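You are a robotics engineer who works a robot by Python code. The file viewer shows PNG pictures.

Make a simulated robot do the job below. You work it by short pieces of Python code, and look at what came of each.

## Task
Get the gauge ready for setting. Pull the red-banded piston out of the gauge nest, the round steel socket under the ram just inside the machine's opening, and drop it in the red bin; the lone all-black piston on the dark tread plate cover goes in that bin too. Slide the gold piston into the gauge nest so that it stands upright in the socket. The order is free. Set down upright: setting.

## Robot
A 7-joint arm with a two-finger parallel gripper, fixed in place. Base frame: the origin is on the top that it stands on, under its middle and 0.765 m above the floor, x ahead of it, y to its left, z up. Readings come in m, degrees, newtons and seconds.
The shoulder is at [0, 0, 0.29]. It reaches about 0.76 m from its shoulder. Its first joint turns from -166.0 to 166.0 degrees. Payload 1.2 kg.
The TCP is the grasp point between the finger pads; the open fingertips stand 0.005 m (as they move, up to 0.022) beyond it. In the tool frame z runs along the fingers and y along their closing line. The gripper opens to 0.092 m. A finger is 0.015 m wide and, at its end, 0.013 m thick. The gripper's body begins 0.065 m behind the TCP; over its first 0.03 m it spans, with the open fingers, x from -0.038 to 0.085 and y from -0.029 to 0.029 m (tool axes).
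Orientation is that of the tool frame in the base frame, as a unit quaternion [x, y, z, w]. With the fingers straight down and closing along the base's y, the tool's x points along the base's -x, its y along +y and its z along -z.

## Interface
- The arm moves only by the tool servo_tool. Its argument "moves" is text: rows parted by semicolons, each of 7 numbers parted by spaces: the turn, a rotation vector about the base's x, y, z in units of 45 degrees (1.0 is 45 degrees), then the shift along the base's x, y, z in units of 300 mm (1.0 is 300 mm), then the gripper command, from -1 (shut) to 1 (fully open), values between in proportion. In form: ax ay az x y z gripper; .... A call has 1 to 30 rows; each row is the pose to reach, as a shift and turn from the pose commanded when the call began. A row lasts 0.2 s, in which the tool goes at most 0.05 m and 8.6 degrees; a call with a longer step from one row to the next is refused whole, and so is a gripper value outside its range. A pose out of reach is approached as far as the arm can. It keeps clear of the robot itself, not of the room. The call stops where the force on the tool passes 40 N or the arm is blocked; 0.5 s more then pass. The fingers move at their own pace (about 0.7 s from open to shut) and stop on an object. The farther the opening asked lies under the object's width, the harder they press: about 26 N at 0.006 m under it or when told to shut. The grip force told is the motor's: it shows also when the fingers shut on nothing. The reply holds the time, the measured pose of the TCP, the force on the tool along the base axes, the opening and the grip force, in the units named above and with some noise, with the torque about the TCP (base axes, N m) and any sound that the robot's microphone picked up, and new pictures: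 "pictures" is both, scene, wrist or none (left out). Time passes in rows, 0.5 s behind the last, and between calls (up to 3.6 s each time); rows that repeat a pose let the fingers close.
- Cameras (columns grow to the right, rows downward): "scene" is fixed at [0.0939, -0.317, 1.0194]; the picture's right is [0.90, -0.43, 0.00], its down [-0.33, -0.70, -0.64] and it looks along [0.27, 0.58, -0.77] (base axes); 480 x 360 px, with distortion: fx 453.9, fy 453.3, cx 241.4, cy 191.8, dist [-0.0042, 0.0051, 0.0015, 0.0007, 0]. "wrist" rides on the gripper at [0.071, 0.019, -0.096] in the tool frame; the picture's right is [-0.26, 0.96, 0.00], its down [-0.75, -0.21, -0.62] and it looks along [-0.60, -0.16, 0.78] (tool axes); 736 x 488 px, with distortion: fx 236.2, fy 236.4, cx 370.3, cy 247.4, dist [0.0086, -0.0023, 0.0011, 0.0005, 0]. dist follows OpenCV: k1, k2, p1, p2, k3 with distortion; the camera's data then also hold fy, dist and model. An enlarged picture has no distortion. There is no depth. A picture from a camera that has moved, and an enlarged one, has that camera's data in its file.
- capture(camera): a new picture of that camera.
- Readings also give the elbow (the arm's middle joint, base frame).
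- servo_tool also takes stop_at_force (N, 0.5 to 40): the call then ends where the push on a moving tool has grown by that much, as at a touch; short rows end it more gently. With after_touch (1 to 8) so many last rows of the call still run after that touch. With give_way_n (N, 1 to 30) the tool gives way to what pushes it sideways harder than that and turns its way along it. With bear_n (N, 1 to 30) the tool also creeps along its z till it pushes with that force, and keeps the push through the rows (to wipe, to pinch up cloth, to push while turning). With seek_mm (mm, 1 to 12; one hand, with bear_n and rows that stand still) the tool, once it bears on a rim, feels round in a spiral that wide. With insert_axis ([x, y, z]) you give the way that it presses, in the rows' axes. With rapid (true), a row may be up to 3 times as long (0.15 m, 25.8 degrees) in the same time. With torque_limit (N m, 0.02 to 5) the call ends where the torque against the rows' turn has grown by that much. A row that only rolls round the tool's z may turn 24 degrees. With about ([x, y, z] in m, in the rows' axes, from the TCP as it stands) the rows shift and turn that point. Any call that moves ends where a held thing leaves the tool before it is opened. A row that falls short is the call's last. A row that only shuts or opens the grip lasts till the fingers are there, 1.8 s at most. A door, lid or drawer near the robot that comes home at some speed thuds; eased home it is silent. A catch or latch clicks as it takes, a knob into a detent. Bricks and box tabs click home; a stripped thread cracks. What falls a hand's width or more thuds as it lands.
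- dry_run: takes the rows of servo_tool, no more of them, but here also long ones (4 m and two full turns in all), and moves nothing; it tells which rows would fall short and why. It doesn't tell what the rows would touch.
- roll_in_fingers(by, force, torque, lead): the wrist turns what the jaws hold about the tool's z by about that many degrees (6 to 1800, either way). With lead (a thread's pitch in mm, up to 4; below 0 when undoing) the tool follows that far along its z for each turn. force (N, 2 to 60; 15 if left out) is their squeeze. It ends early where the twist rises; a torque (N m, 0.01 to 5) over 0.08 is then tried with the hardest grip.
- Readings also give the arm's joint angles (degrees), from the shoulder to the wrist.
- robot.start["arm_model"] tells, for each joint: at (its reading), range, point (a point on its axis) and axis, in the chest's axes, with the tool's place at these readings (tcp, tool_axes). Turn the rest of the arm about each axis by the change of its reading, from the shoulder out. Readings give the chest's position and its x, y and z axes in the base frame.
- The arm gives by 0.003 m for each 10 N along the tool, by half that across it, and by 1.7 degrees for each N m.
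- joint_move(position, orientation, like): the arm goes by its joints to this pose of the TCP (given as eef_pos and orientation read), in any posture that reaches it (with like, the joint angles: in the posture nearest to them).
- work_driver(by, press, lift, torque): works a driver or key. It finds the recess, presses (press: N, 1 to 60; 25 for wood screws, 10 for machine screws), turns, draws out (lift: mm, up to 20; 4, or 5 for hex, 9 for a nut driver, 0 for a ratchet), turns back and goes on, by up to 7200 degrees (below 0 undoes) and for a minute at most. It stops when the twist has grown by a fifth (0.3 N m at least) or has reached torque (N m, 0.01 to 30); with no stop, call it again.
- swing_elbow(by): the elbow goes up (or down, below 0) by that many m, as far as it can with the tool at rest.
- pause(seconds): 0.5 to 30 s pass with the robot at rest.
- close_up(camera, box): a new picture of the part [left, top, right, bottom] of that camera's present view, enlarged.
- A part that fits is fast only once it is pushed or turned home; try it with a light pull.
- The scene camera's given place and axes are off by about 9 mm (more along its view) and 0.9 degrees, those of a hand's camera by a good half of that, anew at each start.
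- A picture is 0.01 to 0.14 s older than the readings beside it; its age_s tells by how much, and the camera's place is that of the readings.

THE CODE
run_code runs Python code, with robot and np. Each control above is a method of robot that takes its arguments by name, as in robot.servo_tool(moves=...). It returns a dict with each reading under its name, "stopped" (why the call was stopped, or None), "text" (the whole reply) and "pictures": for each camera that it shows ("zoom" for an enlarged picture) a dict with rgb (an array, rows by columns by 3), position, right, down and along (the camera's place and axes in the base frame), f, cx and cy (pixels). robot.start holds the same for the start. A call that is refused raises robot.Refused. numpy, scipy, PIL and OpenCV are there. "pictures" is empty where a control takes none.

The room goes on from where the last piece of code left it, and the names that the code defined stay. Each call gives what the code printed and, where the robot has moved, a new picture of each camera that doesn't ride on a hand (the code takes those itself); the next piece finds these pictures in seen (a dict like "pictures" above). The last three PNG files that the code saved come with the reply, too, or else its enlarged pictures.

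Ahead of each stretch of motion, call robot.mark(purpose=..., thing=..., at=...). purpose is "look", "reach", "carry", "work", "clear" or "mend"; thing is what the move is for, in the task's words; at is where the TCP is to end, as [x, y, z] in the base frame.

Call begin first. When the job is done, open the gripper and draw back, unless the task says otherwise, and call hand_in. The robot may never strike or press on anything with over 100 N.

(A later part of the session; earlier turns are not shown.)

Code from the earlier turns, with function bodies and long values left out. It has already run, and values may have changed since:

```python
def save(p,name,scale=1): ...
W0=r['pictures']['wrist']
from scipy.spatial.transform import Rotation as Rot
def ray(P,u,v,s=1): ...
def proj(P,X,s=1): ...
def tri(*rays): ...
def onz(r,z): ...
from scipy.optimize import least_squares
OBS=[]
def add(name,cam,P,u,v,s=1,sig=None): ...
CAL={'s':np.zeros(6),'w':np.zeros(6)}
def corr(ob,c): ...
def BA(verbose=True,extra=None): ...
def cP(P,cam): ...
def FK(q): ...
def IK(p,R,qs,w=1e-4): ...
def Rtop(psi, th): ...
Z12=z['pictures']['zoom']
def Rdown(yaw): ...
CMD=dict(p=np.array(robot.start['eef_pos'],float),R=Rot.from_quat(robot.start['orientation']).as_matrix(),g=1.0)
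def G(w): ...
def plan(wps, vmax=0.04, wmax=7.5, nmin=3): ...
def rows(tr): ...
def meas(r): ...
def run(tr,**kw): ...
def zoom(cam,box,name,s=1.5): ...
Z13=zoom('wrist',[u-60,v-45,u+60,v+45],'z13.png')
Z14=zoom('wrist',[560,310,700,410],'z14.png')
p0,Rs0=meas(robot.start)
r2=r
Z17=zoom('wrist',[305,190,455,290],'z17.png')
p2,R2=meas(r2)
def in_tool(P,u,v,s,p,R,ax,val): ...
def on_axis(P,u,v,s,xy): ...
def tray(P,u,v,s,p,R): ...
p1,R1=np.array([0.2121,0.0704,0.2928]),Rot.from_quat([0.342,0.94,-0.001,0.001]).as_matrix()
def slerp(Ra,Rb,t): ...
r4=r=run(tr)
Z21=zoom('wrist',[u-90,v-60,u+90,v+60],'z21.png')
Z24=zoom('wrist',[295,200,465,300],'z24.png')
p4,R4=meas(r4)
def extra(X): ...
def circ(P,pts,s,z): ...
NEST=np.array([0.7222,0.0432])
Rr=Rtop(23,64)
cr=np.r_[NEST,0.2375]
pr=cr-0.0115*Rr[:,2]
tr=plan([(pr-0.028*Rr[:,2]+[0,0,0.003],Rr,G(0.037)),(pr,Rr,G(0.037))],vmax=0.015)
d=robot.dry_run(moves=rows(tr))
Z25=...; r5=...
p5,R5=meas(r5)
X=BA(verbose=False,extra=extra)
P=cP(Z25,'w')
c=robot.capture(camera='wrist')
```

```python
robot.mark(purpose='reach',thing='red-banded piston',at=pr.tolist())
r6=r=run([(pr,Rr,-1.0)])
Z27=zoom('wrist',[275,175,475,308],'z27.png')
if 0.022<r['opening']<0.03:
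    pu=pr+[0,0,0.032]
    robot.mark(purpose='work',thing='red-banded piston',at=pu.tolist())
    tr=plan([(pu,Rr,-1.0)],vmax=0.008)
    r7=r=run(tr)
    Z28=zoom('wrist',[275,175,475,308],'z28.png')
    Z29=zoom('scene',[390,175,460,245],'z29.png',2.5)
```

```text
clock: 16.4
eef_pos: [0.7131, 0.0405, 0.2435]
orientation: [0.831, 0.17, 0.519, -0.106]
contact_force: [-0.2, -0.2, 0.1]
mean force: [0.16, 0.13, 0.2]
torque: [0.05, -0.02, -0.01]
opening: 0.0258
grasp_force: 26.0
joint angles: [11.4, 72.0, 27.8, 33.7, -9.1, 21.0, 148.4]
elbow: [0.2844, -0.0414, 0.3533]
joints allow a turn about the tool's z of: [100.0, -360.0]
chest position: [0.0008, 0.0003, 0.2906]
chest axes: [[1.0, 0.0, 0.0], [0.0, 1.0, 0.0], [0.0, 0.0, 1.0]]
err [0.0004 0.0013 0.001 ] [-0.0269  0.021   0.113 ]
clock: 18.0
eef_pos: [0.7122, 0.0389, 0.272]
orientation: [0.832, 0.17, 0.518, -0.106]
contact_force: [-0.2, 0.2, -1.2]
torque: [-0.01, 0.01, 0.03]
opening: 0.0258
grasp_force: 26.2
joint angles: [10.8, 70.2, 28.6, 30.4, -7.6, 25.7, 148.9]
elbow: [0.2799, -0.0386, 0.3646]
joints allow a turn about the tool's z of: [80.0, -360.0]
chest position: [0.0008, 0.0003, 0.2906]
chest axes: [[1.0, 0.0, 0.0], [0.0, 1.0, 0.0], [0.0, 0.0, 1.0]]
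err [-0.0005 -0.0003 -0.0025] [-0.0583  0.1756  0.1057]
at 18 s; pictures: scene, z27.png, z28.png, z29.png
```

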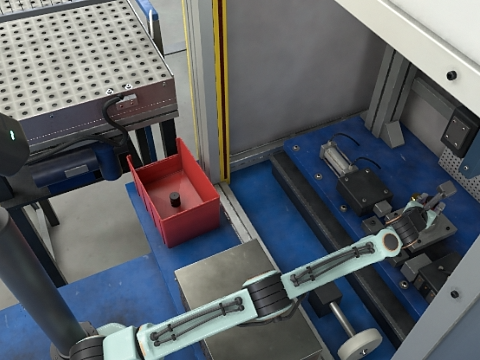

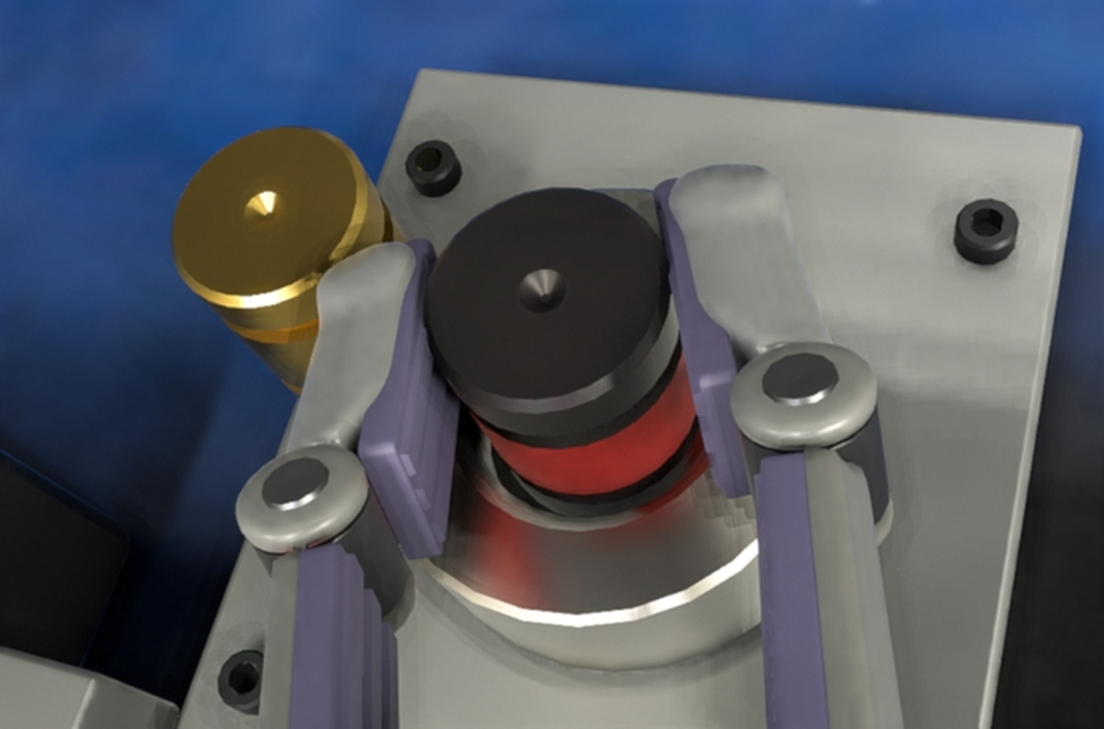

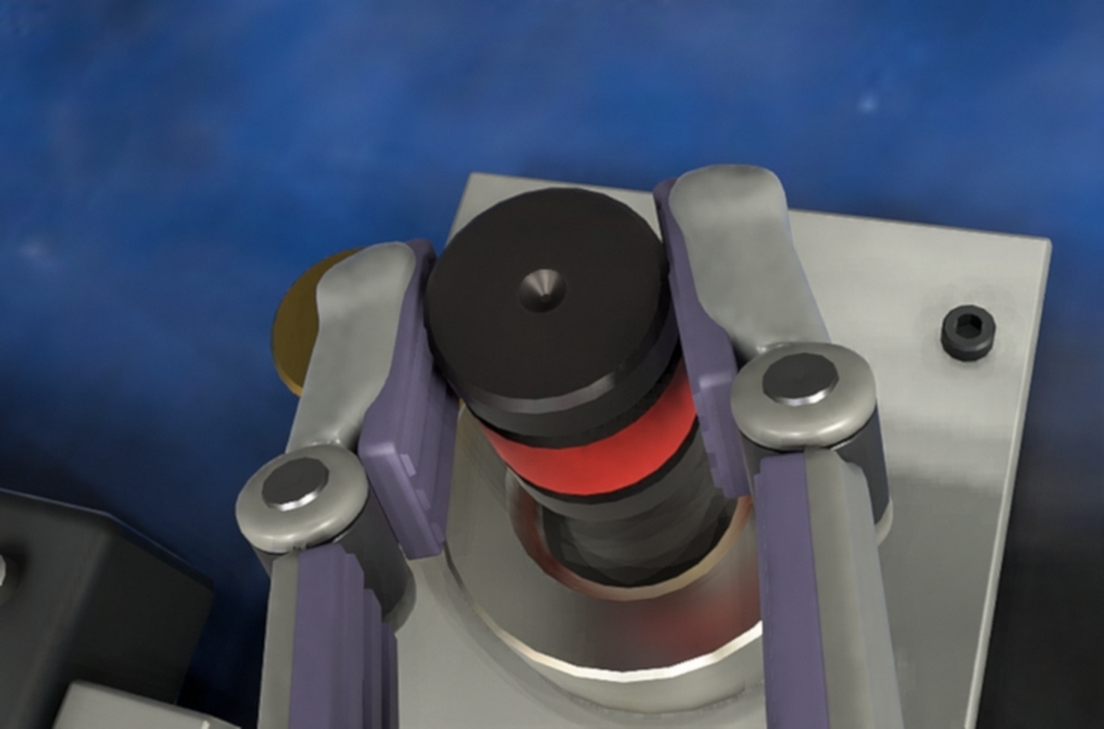

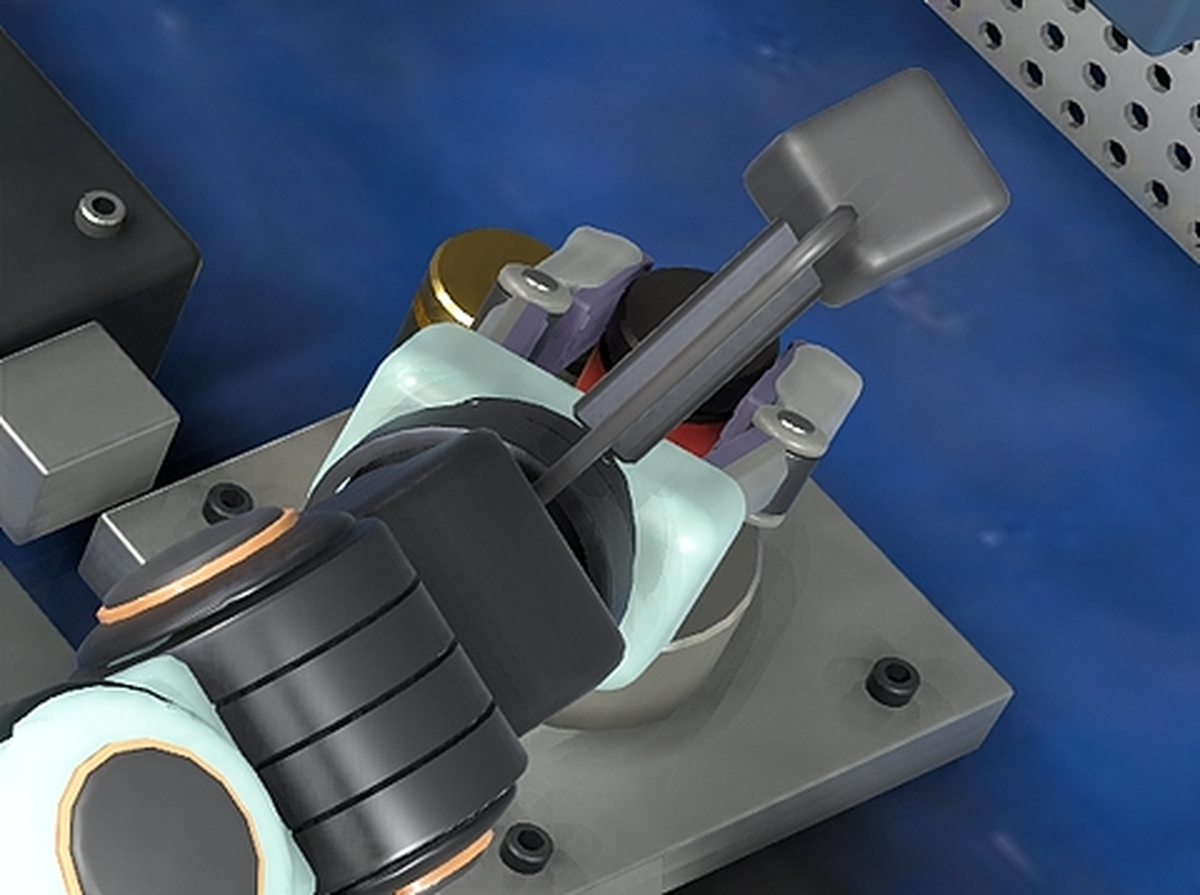

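```python
Rb=Rtop(80,30); pb2=np.array([0.266,0.48,0.14])
wps=[([0.64,0.035,0.295],slerp(Rr,Rb,0.04),-1),([0.48,0.14,0.32],slerp(Rr,Rb,0.35),-1),([0.325,0.32,0.30],slerp(Rr,Rb,0.8),-1),([0.268,0.445,0.235],slerp(Rr,Rb,0.98),-1),(pb2,Rb,-1)]
tr=plan(wps); print(len(tr))
qq=np.array(r7['joint angles'])
for p,R,g in tr:
    qq,e,er=IK(p,R,qq); print(p,(p+R@[0.071,0.019,-0.096]),qq.round(0),round(e,4))
d=robot.dry_run(moves=rows(tr)); print(d['text'])
if 'every row' in d['text']:
    robot.mark(purpose='carry',thing='red-banded piston',at=pb2.tolist())
    r8=r=run(tr)
    W8=robot.capture(camera='wrist')['pictures']['wrist']; save(W8,'w8.png',1.5)
    Z30=zoom('scene',[395,185,455,245],'z30.png',2.5)
```

```text
22
[0.7005 0.0375 0.2783] [ 0.6575 -0.0016  0.3843] [ 14.  65.  29.  41.  -8.  21. 149.] 0.0
[0.6761 0.0355 0.2858] [ 0.6339 -0.0033  0.3922] [ 18.  57.  29.  55.  -9.  15. 149.] 0.0
[0.6388 0.035  0.2953] [ 0.5986 -0.0036  0.4026] [ 22.  49.  30.  70. -11.  10. 149.] 0.0
[0.6022 0.0435 0.3029] [0.5654 0.0055 0.4116] [ 25.  42.  31.  81. -13.   8. 149.] 0.0
[0.5694 0.0623 0.3095] [0.5371 0.0255 0.42  ] [ 26.  36.  32.  89. -15.   8. 148.] 0.0
[0.5395 0.086  0.3147] [0.5122 0.0508 0.4271] [ 26.  31.  33.  95. -15.   9. 148.] 0.0
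[0.5111 0.1117 0.3184] [0.489  0.0787 0.4325] [ 25.  26.  34. 100. -15.  11. 149.] 0.0
[0.4827 0.1377 0.32  ] [0.4658 0.1072 0.4358] [ 24.  22.  35. 103. -15.  12. 149.] 0.0
[0.454  0.1634 0.3195] [0.4425 0.136  0.4367] [ 23.  19.  37. 107. -15.  14. 149.] 0.0
[0.4266 0.1904 0.3178] [0.4203 0.1666 0.4362] [ 21.  17.  39. 109. -14.  16. 150.] 0.0
[0.4005 0.2185 0.3151] [0.3993 0.1988 0.4344] [ 18.  15.  41. 110. -13.  19. 150.] 0.0
[0.3757 0.2478 0.3116] [0.3792 0.2325 0.4315] [ 14.  15.  43. 110. -11.  22. 151.] 0.0
[0.3525 0.2782 0.3072] [0.3602 0.2675 0.4274] [  9.  16.  45. 109.  -7.  24. 151.] 0.0
[0.3312 0.3098 0.3019] [0.3425 0.3036 0.4221] [  3.  18.  46. 106.  -3.  27. 151.] 0.0
[0.3122 0.3424 0.2944] [0.3264 0.3403 0.4145] [ -4.  21.  47. 103.   2.  28. 151.] 0.0
[0.2951 0.3747 0.2825] [0.3117 0.3764 0.4023] [-12.  26.  46. 100.   8.  30. 150.] 0.0
[0.2802 0.4064 0.2665] [0.2988 0.4115 0.3858] [-20.  31.  45.  95.  12.  30. 149.] 0.0
[0.2695 0.4361 0.2446] [0.2896 0.444  0.3636] [-26.  36.  43.  90.  15.  30. 147.] 0.0
[0.2671 0.4583 0.2135] [0.2877 0.4674 0.3323] [-31.  42.  41.  87.  17.  28. 145.] 0.0
[0.2663 0.472  0.1776] [0.2872 0.4818 0.2963] [-34.  48.  39.  84.  17.  24. 144.] 0.0
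[0.266  0.478  0.1527] [0.2871 0.4879 0.2713] [-35.  51.  38.  83.  17.  22. 143.] 0.0
[0.266 0.48  0.14 ] [0.2871 0.49   0.2586] [-36.  53.  37.  83.  17.  20. 143.] 0.0
every row is in reach
clock: 22.8
eef_pos: [0.2675, 0.4788, 0.1386]
orientation: [0.741, 0.619, 0.201, -0.166]
contact_force: [0.4, 0.3, -1.3]
torque: [0.01, -0.02, 0.01]
opening: 0.0258
grasp_force: 26.3
joint angles: [-35.3, 53.1, 38.2, 83.6, 17.6, 19.5, 142.7]
elbow: [0.1892, 0.159, 0.445]
joints allow a turn about the tool's z of: [70.0, -340.0]
chest position: [0.0008, 0.0003, 0.2906]
chest axes: [[1.0, 0.0, 0.0], [0.0, 1.0, 0.0], [0.0, 0.0, 1.0]]
err [ 0.0015 -0.0012 -0.0014] [ 0.1861 -0.1978 -0.2955]
at 23 s; pictures: scene, w8.png, z30.png
```

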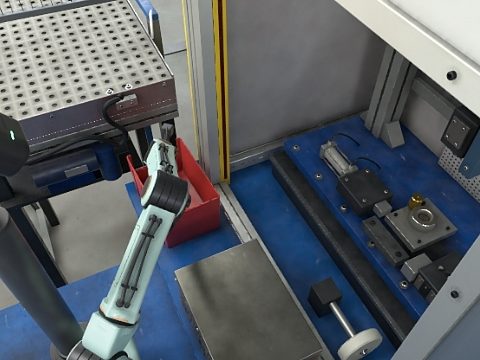

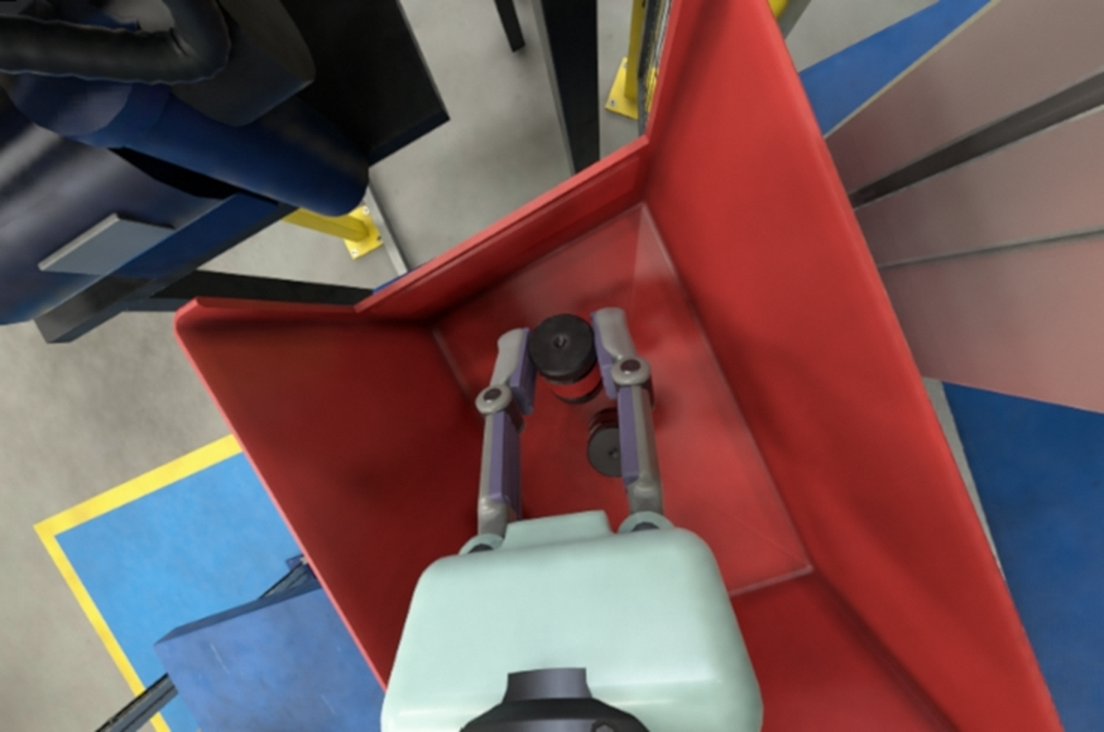

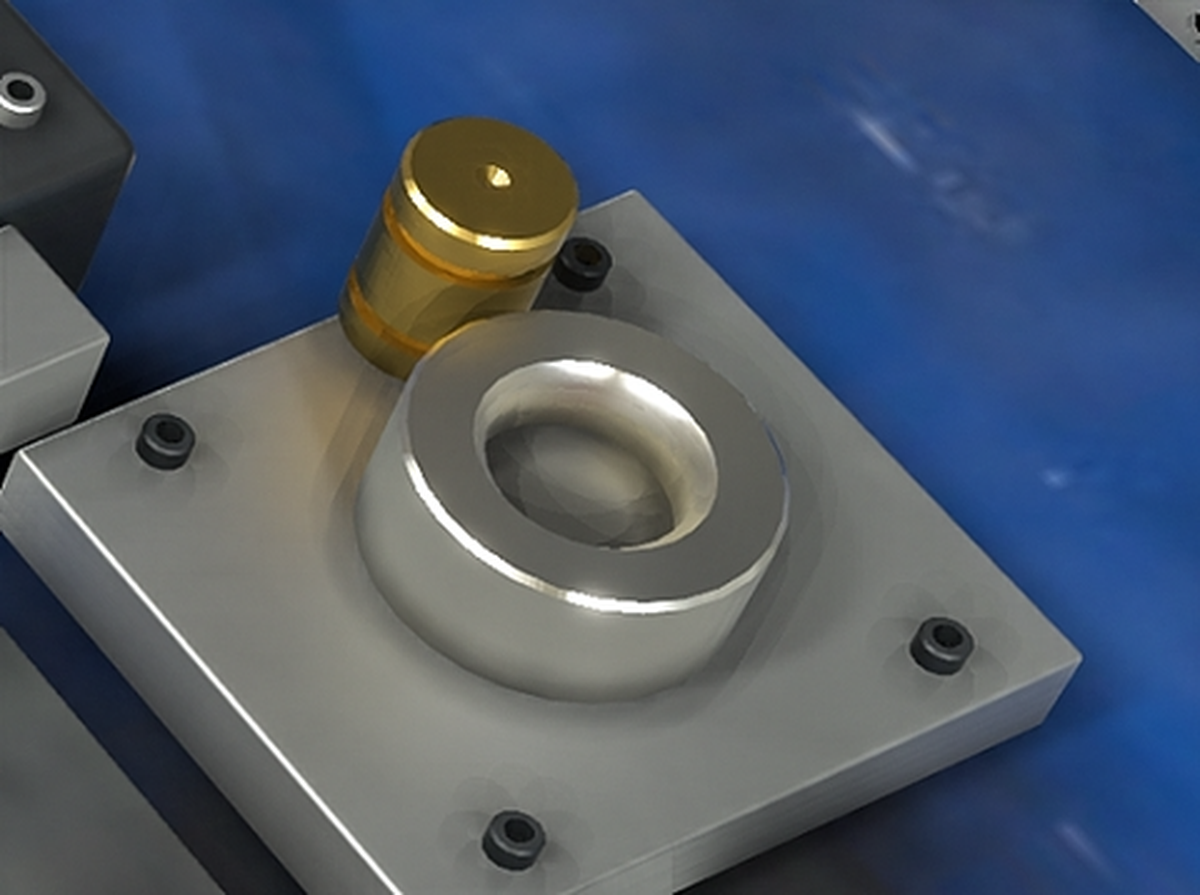

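```python
add('gold','w',Z27,262,206,1.5,0.002); add('ps_fr','w',Z27,988,221,1.5,0.002); add('ps_fl','w',Z27,431,159,1.5,0.002); add('ps_nl','w',Z27,243,680,1.5,0.003)
add('ps_fr','w',Z28,969,326,1.5,0.002)
for nm,a,b,c,e in (('pc_fl',(497,161),(419,67),(472,173),(636,191)),('pc_fr',(1055,169),(1079,124),(1050,240),(1081,657))):
    add(nm,'w',Z21,*a,1.5,0.003); add(nm,'w',Z25,*b,1.5,0.003); add(nm,'w',Z28,*c,1.5,0.003); add(nm,'s',Z30,*e,2.5)
MOUNT=np.array([0.071,0.019,-0.096])
READ={tuple(np.round(Z['position'],4)):meas(rr) for Z,rr in ((W0,robot.start),(Z17,r2),(Z21,r4),(Z25,r5),(Z27,r6),(Z28,r7))}
READ[tuple(np.round(Z13['position'],4))]=(p1,R1)
ST={}
def BA2(keys=('red','gold','ps_nr','ps_nl','ps_fr','ps_fl','pc_fl','pc_fr','black')):
    names=sorted({o['name'] for o in OBS if sum(q['name']==o['name'] for q in OBS)>1})
    X0=[X[n] if n in X else tri(*[corr(o,CAL[o['cam']]) for o in OBS if o['name']==n])[0] for n in names]
    use=[o for o in OBS if o['name'] in names]; idx={n:i for i,n in enumerate(names)}
    sts=sorted({tuple(np.round(o['o'],4)) for o in use if o['cam']=='w'}); si={s:i for i,s in enumerate(sts)}; ns=len(sts)
    mean=np.array([(READ[s][0]+READ[s][1]@MOUNT-np.array(s))/2 for s in sts])
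    s4=si[tuple(np.round(Z21['position'],4))]; s0=si[tuple(np.round(W0['position'],4))]
    def res(p):
        c={'s':p[:6],'w':p[6:12]}; S=p[12:12+6*ns].reshape(-1,6); Xp=p[12+6*ns:].reshape(-1,3); out=[]
        Rm={k:Rot.from_rotvec(c[k][3:]).as_matrix() for k in c}
        for ob in use:
            o=ob['o']+ob['B']@c[ob['cam']][:3]; d=ob['B']@Rm[ob['cam']]@ob['d']
            if ob['cam']=='w':
                s=S[si[tuple(np.round(ob['o'],4))]]; o=o+s[:3]; d=d+np.cross(s[3:],d)
            v=Xp[idx[ob['name']]]-o; out+=list((v/np.linalg.norm(v)-d)/(ob['sig']*0.6))
        out+=list(p[:3]/np.array([.005,.005,.008]))+list(p[3:6]/0.009)+list(p[6:9]/np.array([.003,.003,.005]))+list(p[9:12]/0.005)
        out+=list(((S[:,:3]-mean)/0.0006).ravel())+list((S[:,3:]/0.0015).ravel())
        Y={n:Xp[i] for n,i in idx.items()}
        t4=np.array(sts[s4])+S[s4,:3]-R4@MOUNT; t0=np.array(sts[s0])+S[s0,:3]-Rs0@MOUNT
        a=R4.T@(Y['hL4']-t4); b=R4.T@(Y['hR4']-t4); h=Rs0.T@(Y['hinge']-t0)
        out+=[(a[0]-b[0])/1e-4,(a[1]+b[1])/2e-4,(a[2]-b[2])/2e-4,(h[0]-a[0])/2e-4,(a[0]-0.011)/1.5e-3,(Y['ps_fl'][2]-Y['ps_nl'][2])/3e-4,(Y['ps_fr'][2]-Y['ps_nr'][2])/3e-4,(Y['ps_fr'][2]-Y['ps_fl'][2])/3e-4]
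        res.h=(a,b,h)
        return np.array(out)
    s=least_squares(res,np.r_[CAL['s'],CAL['w'],np.c_[mean,0*mean].ravel(),np.ravel(X0)],loss='soft_l1',f_scale=2,x_scale='jac')
    CAL['s']=s.x[:6];CAL['w']=s.x[6:12]
    for k,i in si.items(): ST[k]=s.x[12:12+6*ns].reshape(-1,6)[i]
    Y={n:s.x[12+6*ns:].reshape(-1,3)[i] for n,i in idx.items()}
    sd=np.sqrt(np.diag(np.linalg.inv(s.jac.T@s.jac)))[12+6*ns:].reshape(-1,3)
    print(CAL,res.h); rr=s.fun[:3*len(use)].reshape(-1,3)
    for n in keys: print(n,Y[n],sd[idx[n]],[round(float(np.linalg.norm(rr[j])),1) for j,o in enumerate(use) if o['name']==n])
    return Y
def wP(P):
    Q=cP(P,'w'); s=ST.get(tuple(np.round(P['position'],4)))
    if s is not None:
        Q['position']=Q['position']+s[:3]; M=Rot.from_rotvec(s[3:]).as_matrix()
        for k in ('right','down','along'): Q[k]=M@Q[k]
    return Q
X=BA2()
P=wP(Z25)
print('red top',circ(P,[(424,310),(555,186),(679,300),(530,413),(465,225),(640,370)],1.5,X['red'][2]-0.001))
for zz in (0.218,0.22,0.222,0.224):
    print(zz,circ(P,[(390,525),(470,598),(580,623),(700,592),(797,505),(640,186),(700,200)],1.5,zz),circ(wP(Z21),[(479,400),(520,502),(640,547),(780,503),(859,365),(820,270),(745,226),(510,315)],1.5,zz)[0],on_axis(cP(Z14,'w'),524,449,1.5,X['red'][:2])[2])
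P=cP(Z30,'s'); print('scene: rim',on_axis(P,595,454,2.5,X['red'][:2]))
def camtool(Z,R):
    s=ST[tuple(np.round(Z['position'],4))]; return Z['position']+s[:3]-R@MOUNT
p6,R6=meas(r6); t6=camtool(Z27,R6); print('tcp at grasp',t6,'red top in tool',R6.T@(X['red']-t6))
print('pad tips',in_tool(wP(Z27),432,244,1.5,t6,R6,0,0.0075),in_tool(wP(Z27),656,189,1.5,t6,R6,0,0.0075))
```

```text
{'s': array([ 0.0036,  0.0033, -0.0003,  0.0046,  0.0075,  0.0033]), 'w': array([-0.0029,  0.    , -0.0105,  0.0027, -0.0028,  0.0016])} (array([ 0.0093, -0.0302, -0.021 ]), array([ 0.0093,  0.0302, -0.021 ]), array([ 0.0093, -0.0558, -0.0368]))
red [0.7196 0.043  0.2473] [0.0014 0.0007 0.002 ] [0.9, 0.4, 0.2, 0.3]
gold [0.7307 0.0848 0.2367] [0.0014 0.0008 0.002 ] [1.0, 0.6, 0.6, 0.3, 0.3, 0.5]
ps_nr [0.679  0.0033 0.204 ] [0.0015 0.0006 0.002 ] [1.3, 1.2, 0.2]
ps_nl [0.6795 0.0833 0.2041] [0.0013 0.0007 0.002 ] [0.6, 0.5, 0.1]
ps_fr [0.7596 0.003  0.204 ] [0.0015 0.0006 0.002 ] [0.5, 0.9, 0.4, 0.3, 0.2, 0.5]
ps_fl [0.7597 0.0829 0.204 ] [0.0015 0.0008 0.002 ] [0.7, 0.4, 0.4, 0.3]
pc_fl [0.7781 0.0915 0.2004] [0.0025 0.0017 0.0034] [0.1, 0.4, 0.4, 0.1]
pc_fr [ 0.7787 -0.0065  0.1994] [0.0018 0.0006 0.0023] [0.3, 0.2, 0.1, 0.1]
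black [0.2072 0.0648 0.2383] [0.001  0.0009 0.0019] [0.1, 0.1, 0.1]
red top (array([0.7195, 0.0422]), np.float64(0.013030757800146764))
0.218 (array([0.7214, 0.0445]), np.float64(0.02882087420789786)) [0.7225 0.0446] 0.22175042898688502
0.22 (array([0.7206, 0.0439]), np.float64(0.028409224337813264)) [0.7212 0.0439] 0.22175042898688502
0.222 (array([0.7198, 0.0432]), np.float64(0.027997574467736562)) [0.7199 0.0432] 0.22175042898688502
0.224 (array([0.719 , 0.0426]), np.float64(0.027585924597656034)) [0.7186 0.0425] 0.22175042898688502
scene: rim [0.7196 0.043  0.2239]
tcp at grasp [0.7133 0.0403 0.2423] red top in tool [0.0074 0.     0.0039]
pad tips [ 0.0075 -0.0124  0.0181] [0.0075 0.0128 0.0184]
at 23 s; pictures: none, as the robot has not moved
```

```python
NEST=np.array([0.7196,0.0430]); GOLD=np.array([0.7305,0.0846])
Rg=Rtop(19,66); pgold=np.r_[GOLD,0.2343]-0.0075*Rg[:,2]
for dz in (0,0.033): print(IK(pgold+[0,0,dz],Rg,np.array([11,72,28,33,-9,21,148.])))
ppre=pgold-0.04*Rg[:,2]+[0,0,0.008]
robot.mark(purpose='clear',thing='red-banded piston',at=CMD['p'].tolist())
r=run([(CMD['p'],CMD['R'],G(0.045))])
W9=robot.capture(camera='wrist')['pictures']['wrist']; save(W9,'w9.png',1.2)
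wps=[([0.268,0.445,0.235],slerp(Rb,Rg,0.02),G(0.045)),([0.335,0.325,0.295],slerp(Rb,Rg,0.22),G(0.042)),([0.49,0.16,0.31],slerp(Rb,Rg,0.68),G(0.038)),([0.63,0.072,0.29],slerp(Rb,Rg,0.97),G(0.037)),(ppre,Rg,G(0.037))]
tr=plan(wps); print(len(tr),ppre,pgold)
d=robot.dry_run(moves=rows(tr+[(pgold,Rg,0),(pgold+[0,0,0.033],Rg,0)])); print(d['text'])
if 'every row' in d['text'] and r['opening']>0.04:
    robot.mark(purpose='reach',thing='gold piston',at=pgold.tolist())
    r10=r=run(tr)
    Z31=zoom('wrist',[285,150,505,296],'z31.png')
    Z32=zoom('scene',[115,130,245,240],'z32.png',1.5)
```

```text
(array([  4.5123,  74.1159,  27.5303,  30.7664,  -2.1589,  15.2082,
       150.3529]), np.float64(2.732512992002878e-07), np.float64(0.00010795544803769415))
(array([  3.6308,  72.1683,  27.3395,  27.245 ,  -0.9648,  20.0468,
       151.2699]), np.float64(1.1203265210004496e-06), np.float64(0.00019430374599309464))
clock: 23.3
eef_pos: [0.2675, 0.4789, 0.1386]
orientation: [0.741, 0.619, 0.201, -0.166]
contact_force: [1.1, 0.7, 0.2]
mean force: [-0.02, 0.02, -0.91]
torque: [0.03, -0.03, -0.01]
opening: 0.0446
grasp_force: 0.5
joint angles: [-35.3, 53.1, 38.2, 83.6, 17.6, 19.4, 142.7]
elbow: [0.1892, 0.159, 0.445]
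joints allow a turn about the tool's z of: [70.0, -340.0]
chest position: [0.0008, 0.0003, 0.2906]
chest axes: [[1.0, 0.0, 0.0], [0.0, 1.0, 0.0], [0.0, 0.0, 1.0]]
err [ 0.0015 -0.0011 -0.0014] [ 0.1861 -0.1978 -0.2955]
20 [0.6895 0.0705 0.2616] [0.724  0.0824 0.2374]
every row is in reach
clock: 28.4
eef_pos: [0.6893, 0.0682, 0.261]
orientation: [0.827, 0.139, 0.537, -0.088]
contact_force: [0.5, 0.0, -0.1]
torque: [0.02, 0.0, 0.01]
opening: 0.0369
grasp_force: 0.1
joint angles: [12.3, 60.6, 30.2, 55.9, -2.2, 5.3, 150.1]
elbow: [0.2638, -0.041, 0.4089]
joints allow a turn about the tool's z of: [120.0, -360.0]
chest position: [0.0008, 0.0003, 0.2906]
chest axes: [[1.0, 0.0, 0.0], [0.0, 1.0, 0.0], [0.0, 0.0, 1.0]]
err [-0.0002 -0.0023 -0.0006] [-0.216  -0.0303 -0.0571]
at 28 s; pictures: scene, w9.png, z31.png, z32.png
```

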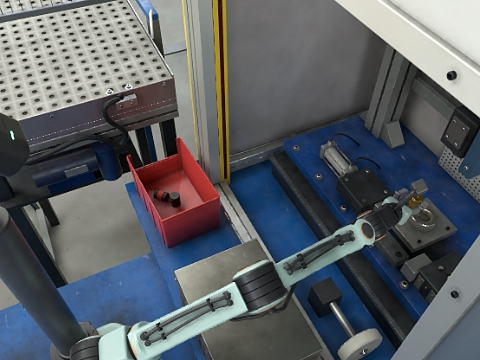

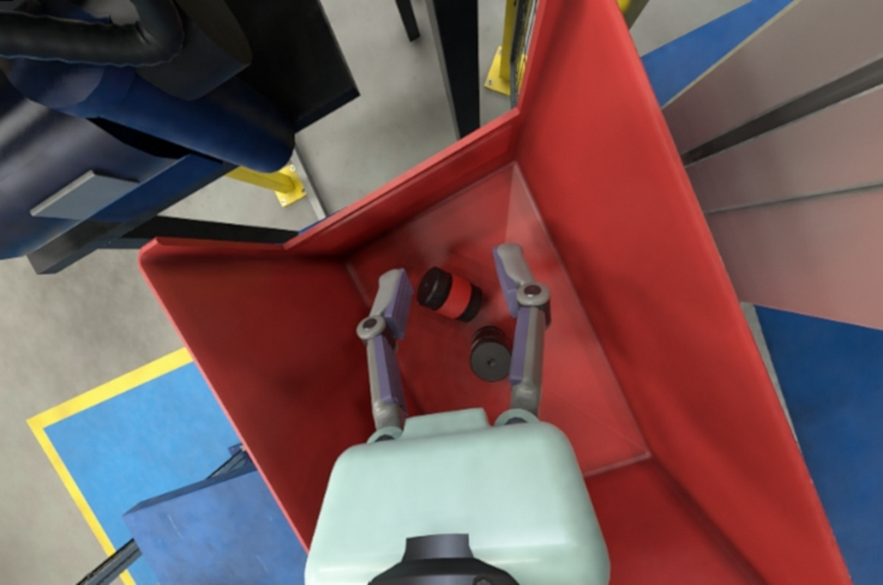

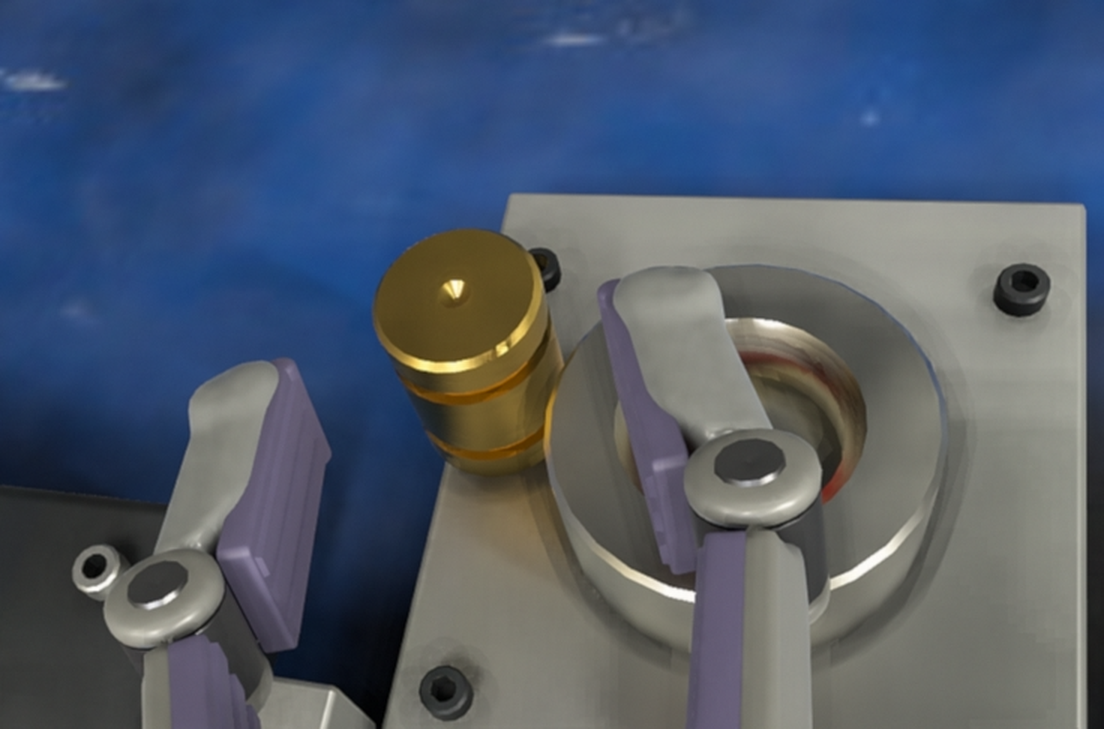

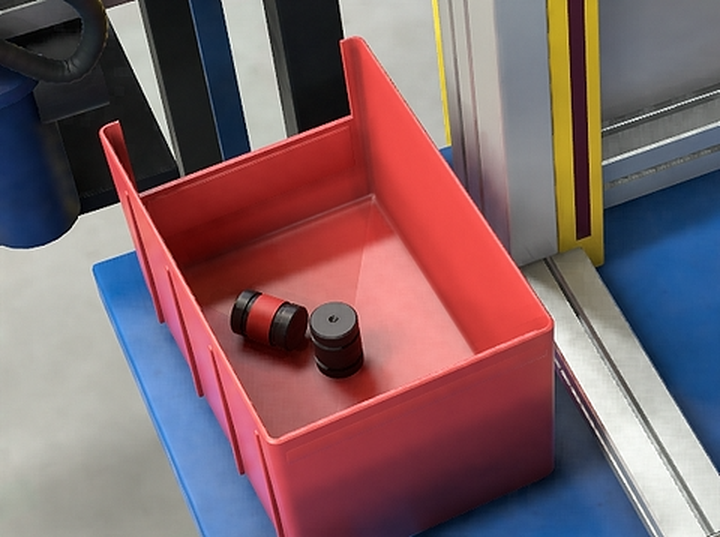

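```python
add('gold','w',Z31,454,292,1.5,0.002); add('ps_fr','w',Z31,1024,280,1.5,0.002); add('ps_nl','w',Z31,445,690,1.5,0.002)
add('pc_fl','w',Z31,511,194,1.5,0.003); add('pc_fr','w',Z31,1085,205,1.5,0.003)
READ[tuple(np.round(Z31['position'],4))]=meas(r10)
X=BA2(('gold','red'))
if np.linalg.norm(X['gold']-[0.7307,0.0848,0.2367])<0.0015:
    tr=plan([(pgold-0.018*Rg[:,2]+[0,0,0.002],Rg,G(0.037)),(pgold,Rg,G(0.037))],vmax=0.008)
    robot.mark(purpose='reach',thing='gold piston',at=pgold.tolist())
    r11=r=run(tr)
    Z33=zoom('wrist',[305,170,525,316],'z33.png')
    Z34=zoom('scene',[385,175,455,245],'z34.png',2.5)
```

```text
{'s': array([ 0.0037,  0.0034, -0.0002,  0.0045,  0.0076,  0.0033]), 'w': array([-0.0029, -0.    , -0.0103,  0.0028, -0.0027,  0.0018])} (array([ 0.0092, -0.0302, -0.0208]), array([ 0.0092,  0.0302, -0.0208]), array([ 0.0092, -0.0558, -0.0366]))
gold [0.7309 0.0847 0.2363] [0.0014 0.0007 0.0019] [1.1, 0.6, 0.4, 0.2, 0.5, 0.3, 0.8]
red [0.7197 0.0429 0.2471] [0.0014 0.0007 0.0019] [0.9, 0.3, 0.2, 0.3]
clock: 30.5
eef_pos: [0.7236, 0.0809, 0.2346]
orientation: [0.827, 0.139, 0.538, -0.087]
contact_force: [-0.6, -0.5, 1.6]
torque: [-0.03, -0.03, -0.01]
opening: 0.0371
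grasp_force: 0.6
joint angles: [5.3, 73.8, 29.3, 32.4, -1.3, 14.2, 148.4]
elbow: [0.2873, -0.0122, 0.3466]
joints allow a turn about the tool's z of: [130.0, -360.0]
chest position: [0.0008, 0.0003, 0.2906]
chest axes: [[1.0, 0.0, 0.0], [0.0, 1.0, 0.0], [0.0, 0.0, 1.0]]
err [-0.0004 -0.0015 -0.0028] [-0.2948 -0.1409 -0.1289]
at 30 s; pictures: scene, z33.png, z34.png
```

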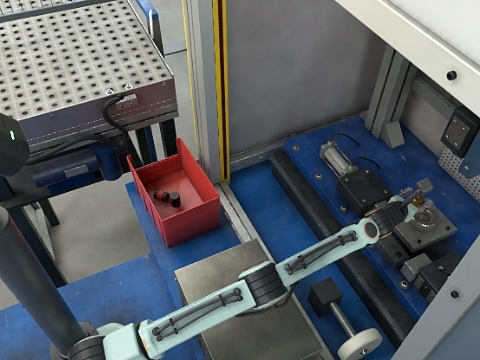

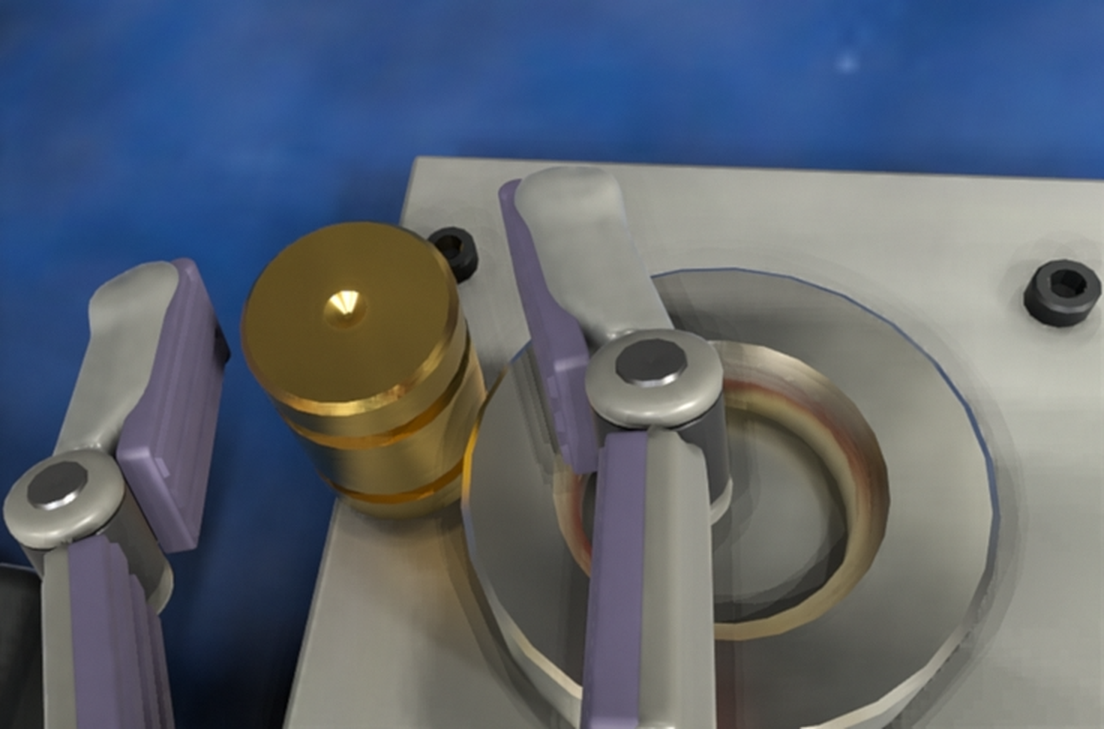

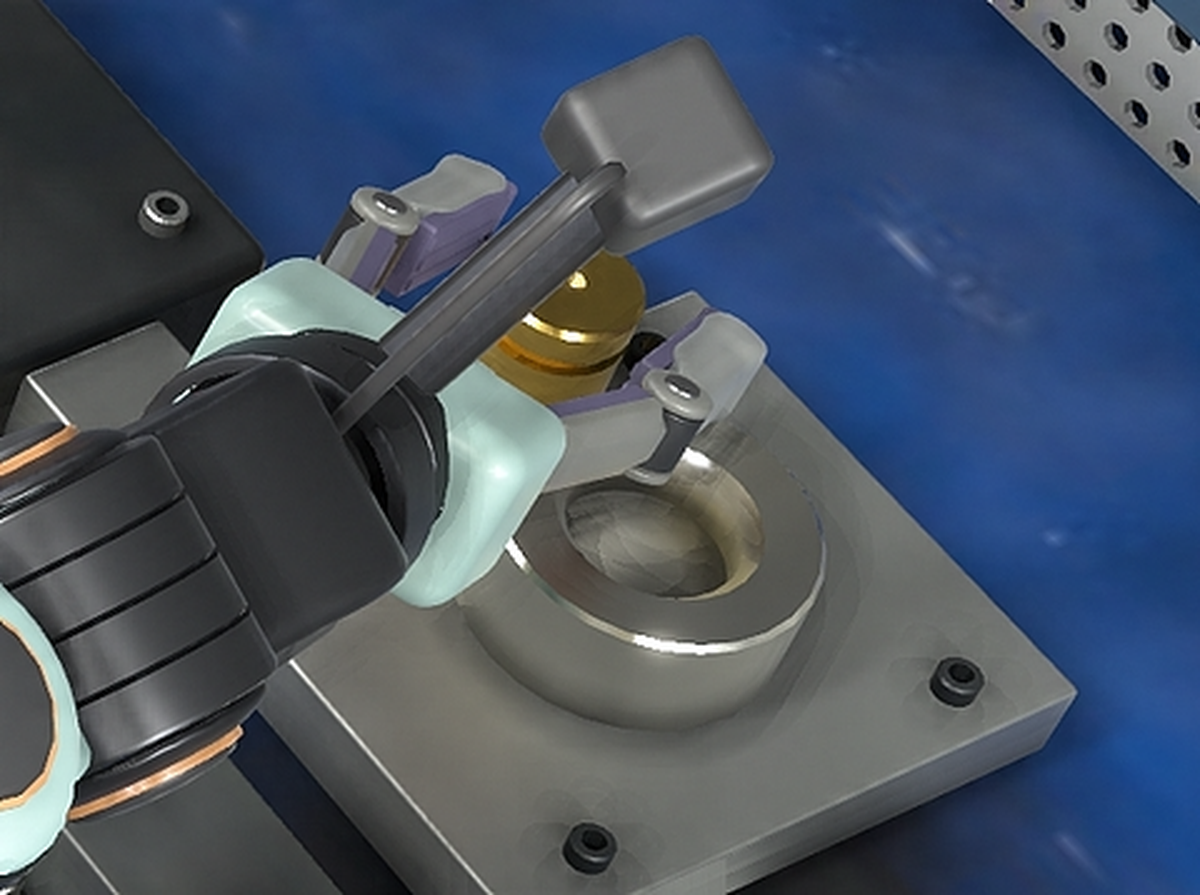

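```python
add('gold','w',Z33,343,309,1.5,0.002); add('ps_fr','w',Z33,1067,285,1.5,0.002); add('ps_fl','w',Z33,451,246,1.5,0.003); add('pc_fl','w',Z33,415,156,1.5,0.003)
READ[tuple(np.round(Z33['position'],4))]=meas(r11)
X=BA2(('gold','red'))
p11,R11=meas(r11); t11=camtool(Z33,R11); print('tcp',t11,'cam only',Z33['position']-R11@MOUNT,'cmd',pgold,'gold top in tool',R11.T@(X['gold']-t11))
P=wP(Z33)
for zz in (0.221,0.222,0.223): print(zz,'outer',circ(P,[(462,500),(490,393),(720,267),(880,320),(985,440),(997,540),(950,665),(500,635)],1.5,zz),'inner',circ(P,[(555,490),(720,340),(840,385),(890,490),(850,590),(740,640),(580,565)],1.5,zz))
print('floor',[circ(P,[(730,403),(800,432),(847,515),(830,590)],1.5,z) for z in (0.21,)])
for tz in (0.0185,0.0125): print(t11+R11@[-0.0075,0.025,tz])
```

```text
{'s': array([ 0.0037,  0.0035, -0.0001,  0.0043,  0.0076,  0.003 ]), 'w': array([-0.0029, -0.0002, -0.01  ,  0.0026, -0.0026,  0.0014])} (array([ 0.0091, -0.0302, -0.0205]), array([ 0.0091,  0.0302, -0.0205]), array([ 0.0091, -0.0558, -0.0363]))
gold [0.731  0.0848 0.2359] [0.0013 0.0007 0.0019] [1.1, 0.7, 0.3, 0.3, 0.5, 0.3, 0.7, 0.4]
red [0.7199 0.0429 0.2467] [0.0014 0.0006 0.0019] [0.9, 0.3, 0.2, 0.3]
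tcp [0.7241 0.0811 0.2355] cam only [0.7243 0.0811 0.2358] cmd [0.724  0.0824 0.2374] gold top in tool [ 0.0036 -0.0012  0.0068]
0.221 outer (array([0.7201, 0.043 ]), np.float64(0.028158167716346206)) inner (array([0.7212, 0.0429]), np.float64(0.017658968779382424))
0.222 outer (array([0.7197, 0.043 ]), np.float64(0.027937982023669348)) inner (array([0.7208, 0.0429]), np.float64(0.017520882654176905))
0.223 outer (array([0.7193, 0.043 ]), np.float64(0.027717796330983563)) inner (array([0.7204, 0.0429]), np.float64(0.017382796528986975))
floor [(array([0.721, 0.043]), np.float64(0.015154907260214312))]
[0.7454 0.0619 0.2213]
[0.7402 0.0601 0.2237]
at 30 s; pictures: none, as the robot has not moved
```

```python
pgc=pgold+[-0.0003,0.001,0]
robot.mark(purpose='reach',thing='gold piston',at=pgc.tolist())
r12=r=run([(pgc,Rg,G(0.037)),(pgc,Rg,-1.0)])
Z35=zoom('wrist',[305,170,525,316],'z35.png')
if 0.022<r['opening']<0.03:
    dxy=np.r_[X['red'][:2]-X['gold'][:2],0]
    pov=pgc+dxy+[0,0,0.031]
    tr=plan([(pgc+[0.0002,0.001,0.02],Rg,-1),(pgc+[0,0,0.035],Rg,-1),(pgc+dxy*0.5+[0,0,0.037],Rg,-1),(pov+[0,0,0.002],Rg,-1)],vmax=0.009)
    print(np.array([t[0]-pgc for t in tr]))
    d=robot.dry_run(moves=rows(tr)); print(d['text'])
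```

```text
clock: 31.2
eef_pos: [0.7233, 0.0821, 0.2352]
orientation: [0.825, 0.138, 0.54, -0.09]
contact_force: [-0.2, -0.1, 0.4]
torque: [-0.02, 0.0, -0.04]
opening: 0.0257
grasp_force: 26.0
joint angles: [5.3, 74.0, 29.6, 32.2, -1.5, 14.1, 148.4]
elbow: [0.288, -0.0096, 0.3446]
joints allow a turn about the tool's z of: [130.0, -360.0]
chest position: [0.0008, 0.0003, 0.2906]
chest axes: [[1.0, 0.0, 0.0], [0.0, 1.0, 0.0], [0.0, 0.0, 1.0]]
err [-0.0004 -0.0013 -0.0022] [ 0.1035 -0.3958 -0.0279]
[[ 0.0001  0.0003  0.0029]
 [ 0.0001  0.0007  0.0088]
 [ 0.0002  0.001   0.0175]
 [ 0.0002  0.0009  0.0263]
 [-0.     -0.      0.035 ]
 [-0.0022 -0.0084  0.0365]
 [-0.0045 -0.0168  0.0369]
 [-0.0068 -0.0253  0.0368]
 [-0.009  -0.0337  0.0354]
 [-0.0105 -0.0392  0.0339]
 [-0.0112 -0.0419  0.033 ]]
every row is in reach
at 31 s; pictures: scene, z35.png
```

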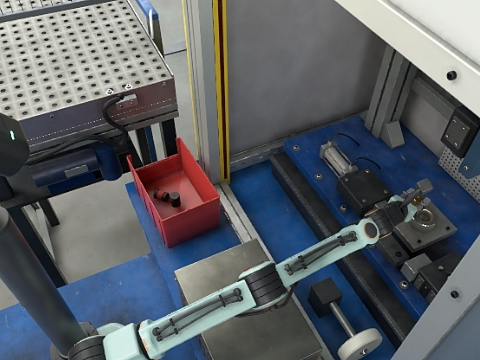

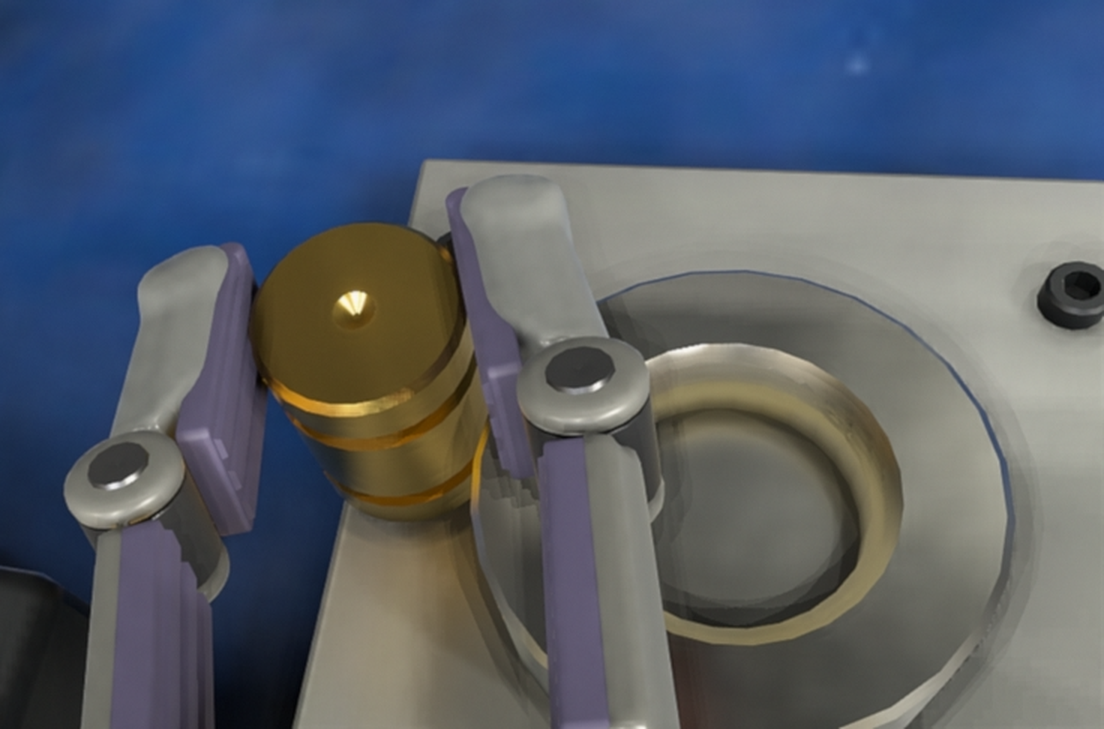

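```python
pfin=pgc+dxy+[0,0,0.0108]
robot.mark(purpose='carry',thing='gold piston',at=pfin.tolist())
r13=r=run(tr)
Z36=zoom('wrist',[305,170,525,316],'z36.png')
Z37=zoom('scene',[390,175,460,245],'z37.png',2.5)
```

```text
clock: 33.9
eef_pos: [0.7125, 0.0419, 0.2682]
orientation: [0.826, 0.138, 0.54, -0.09]
contact_force: [-0.1, -0.2, -1.9]
torque: [-0.04, 0.0, 0.01]
opening: 0.0257
grasp_force: 26.1
joint angles: [12.1, 67.4, 31.5, 40.0, -3.2, 15.3, 147.4]
elbow: [0.2724, -0.0446, 0.3797]
joints allow a turn about the tool's z of: [120.0, -360.0]
chest position: [0.0008, 0.0003, 0.2906]
chest axes: [[1.0, 0.0, 0.0], [0.0, 1.0, 0.0], [0.0, 0.0, 1.0]]
err [-0.      0.0004 -0.0022] [ 0.0931 -0.334  -0.0438]
at 34 s; pictures: scene, z36.png, z37.png
```

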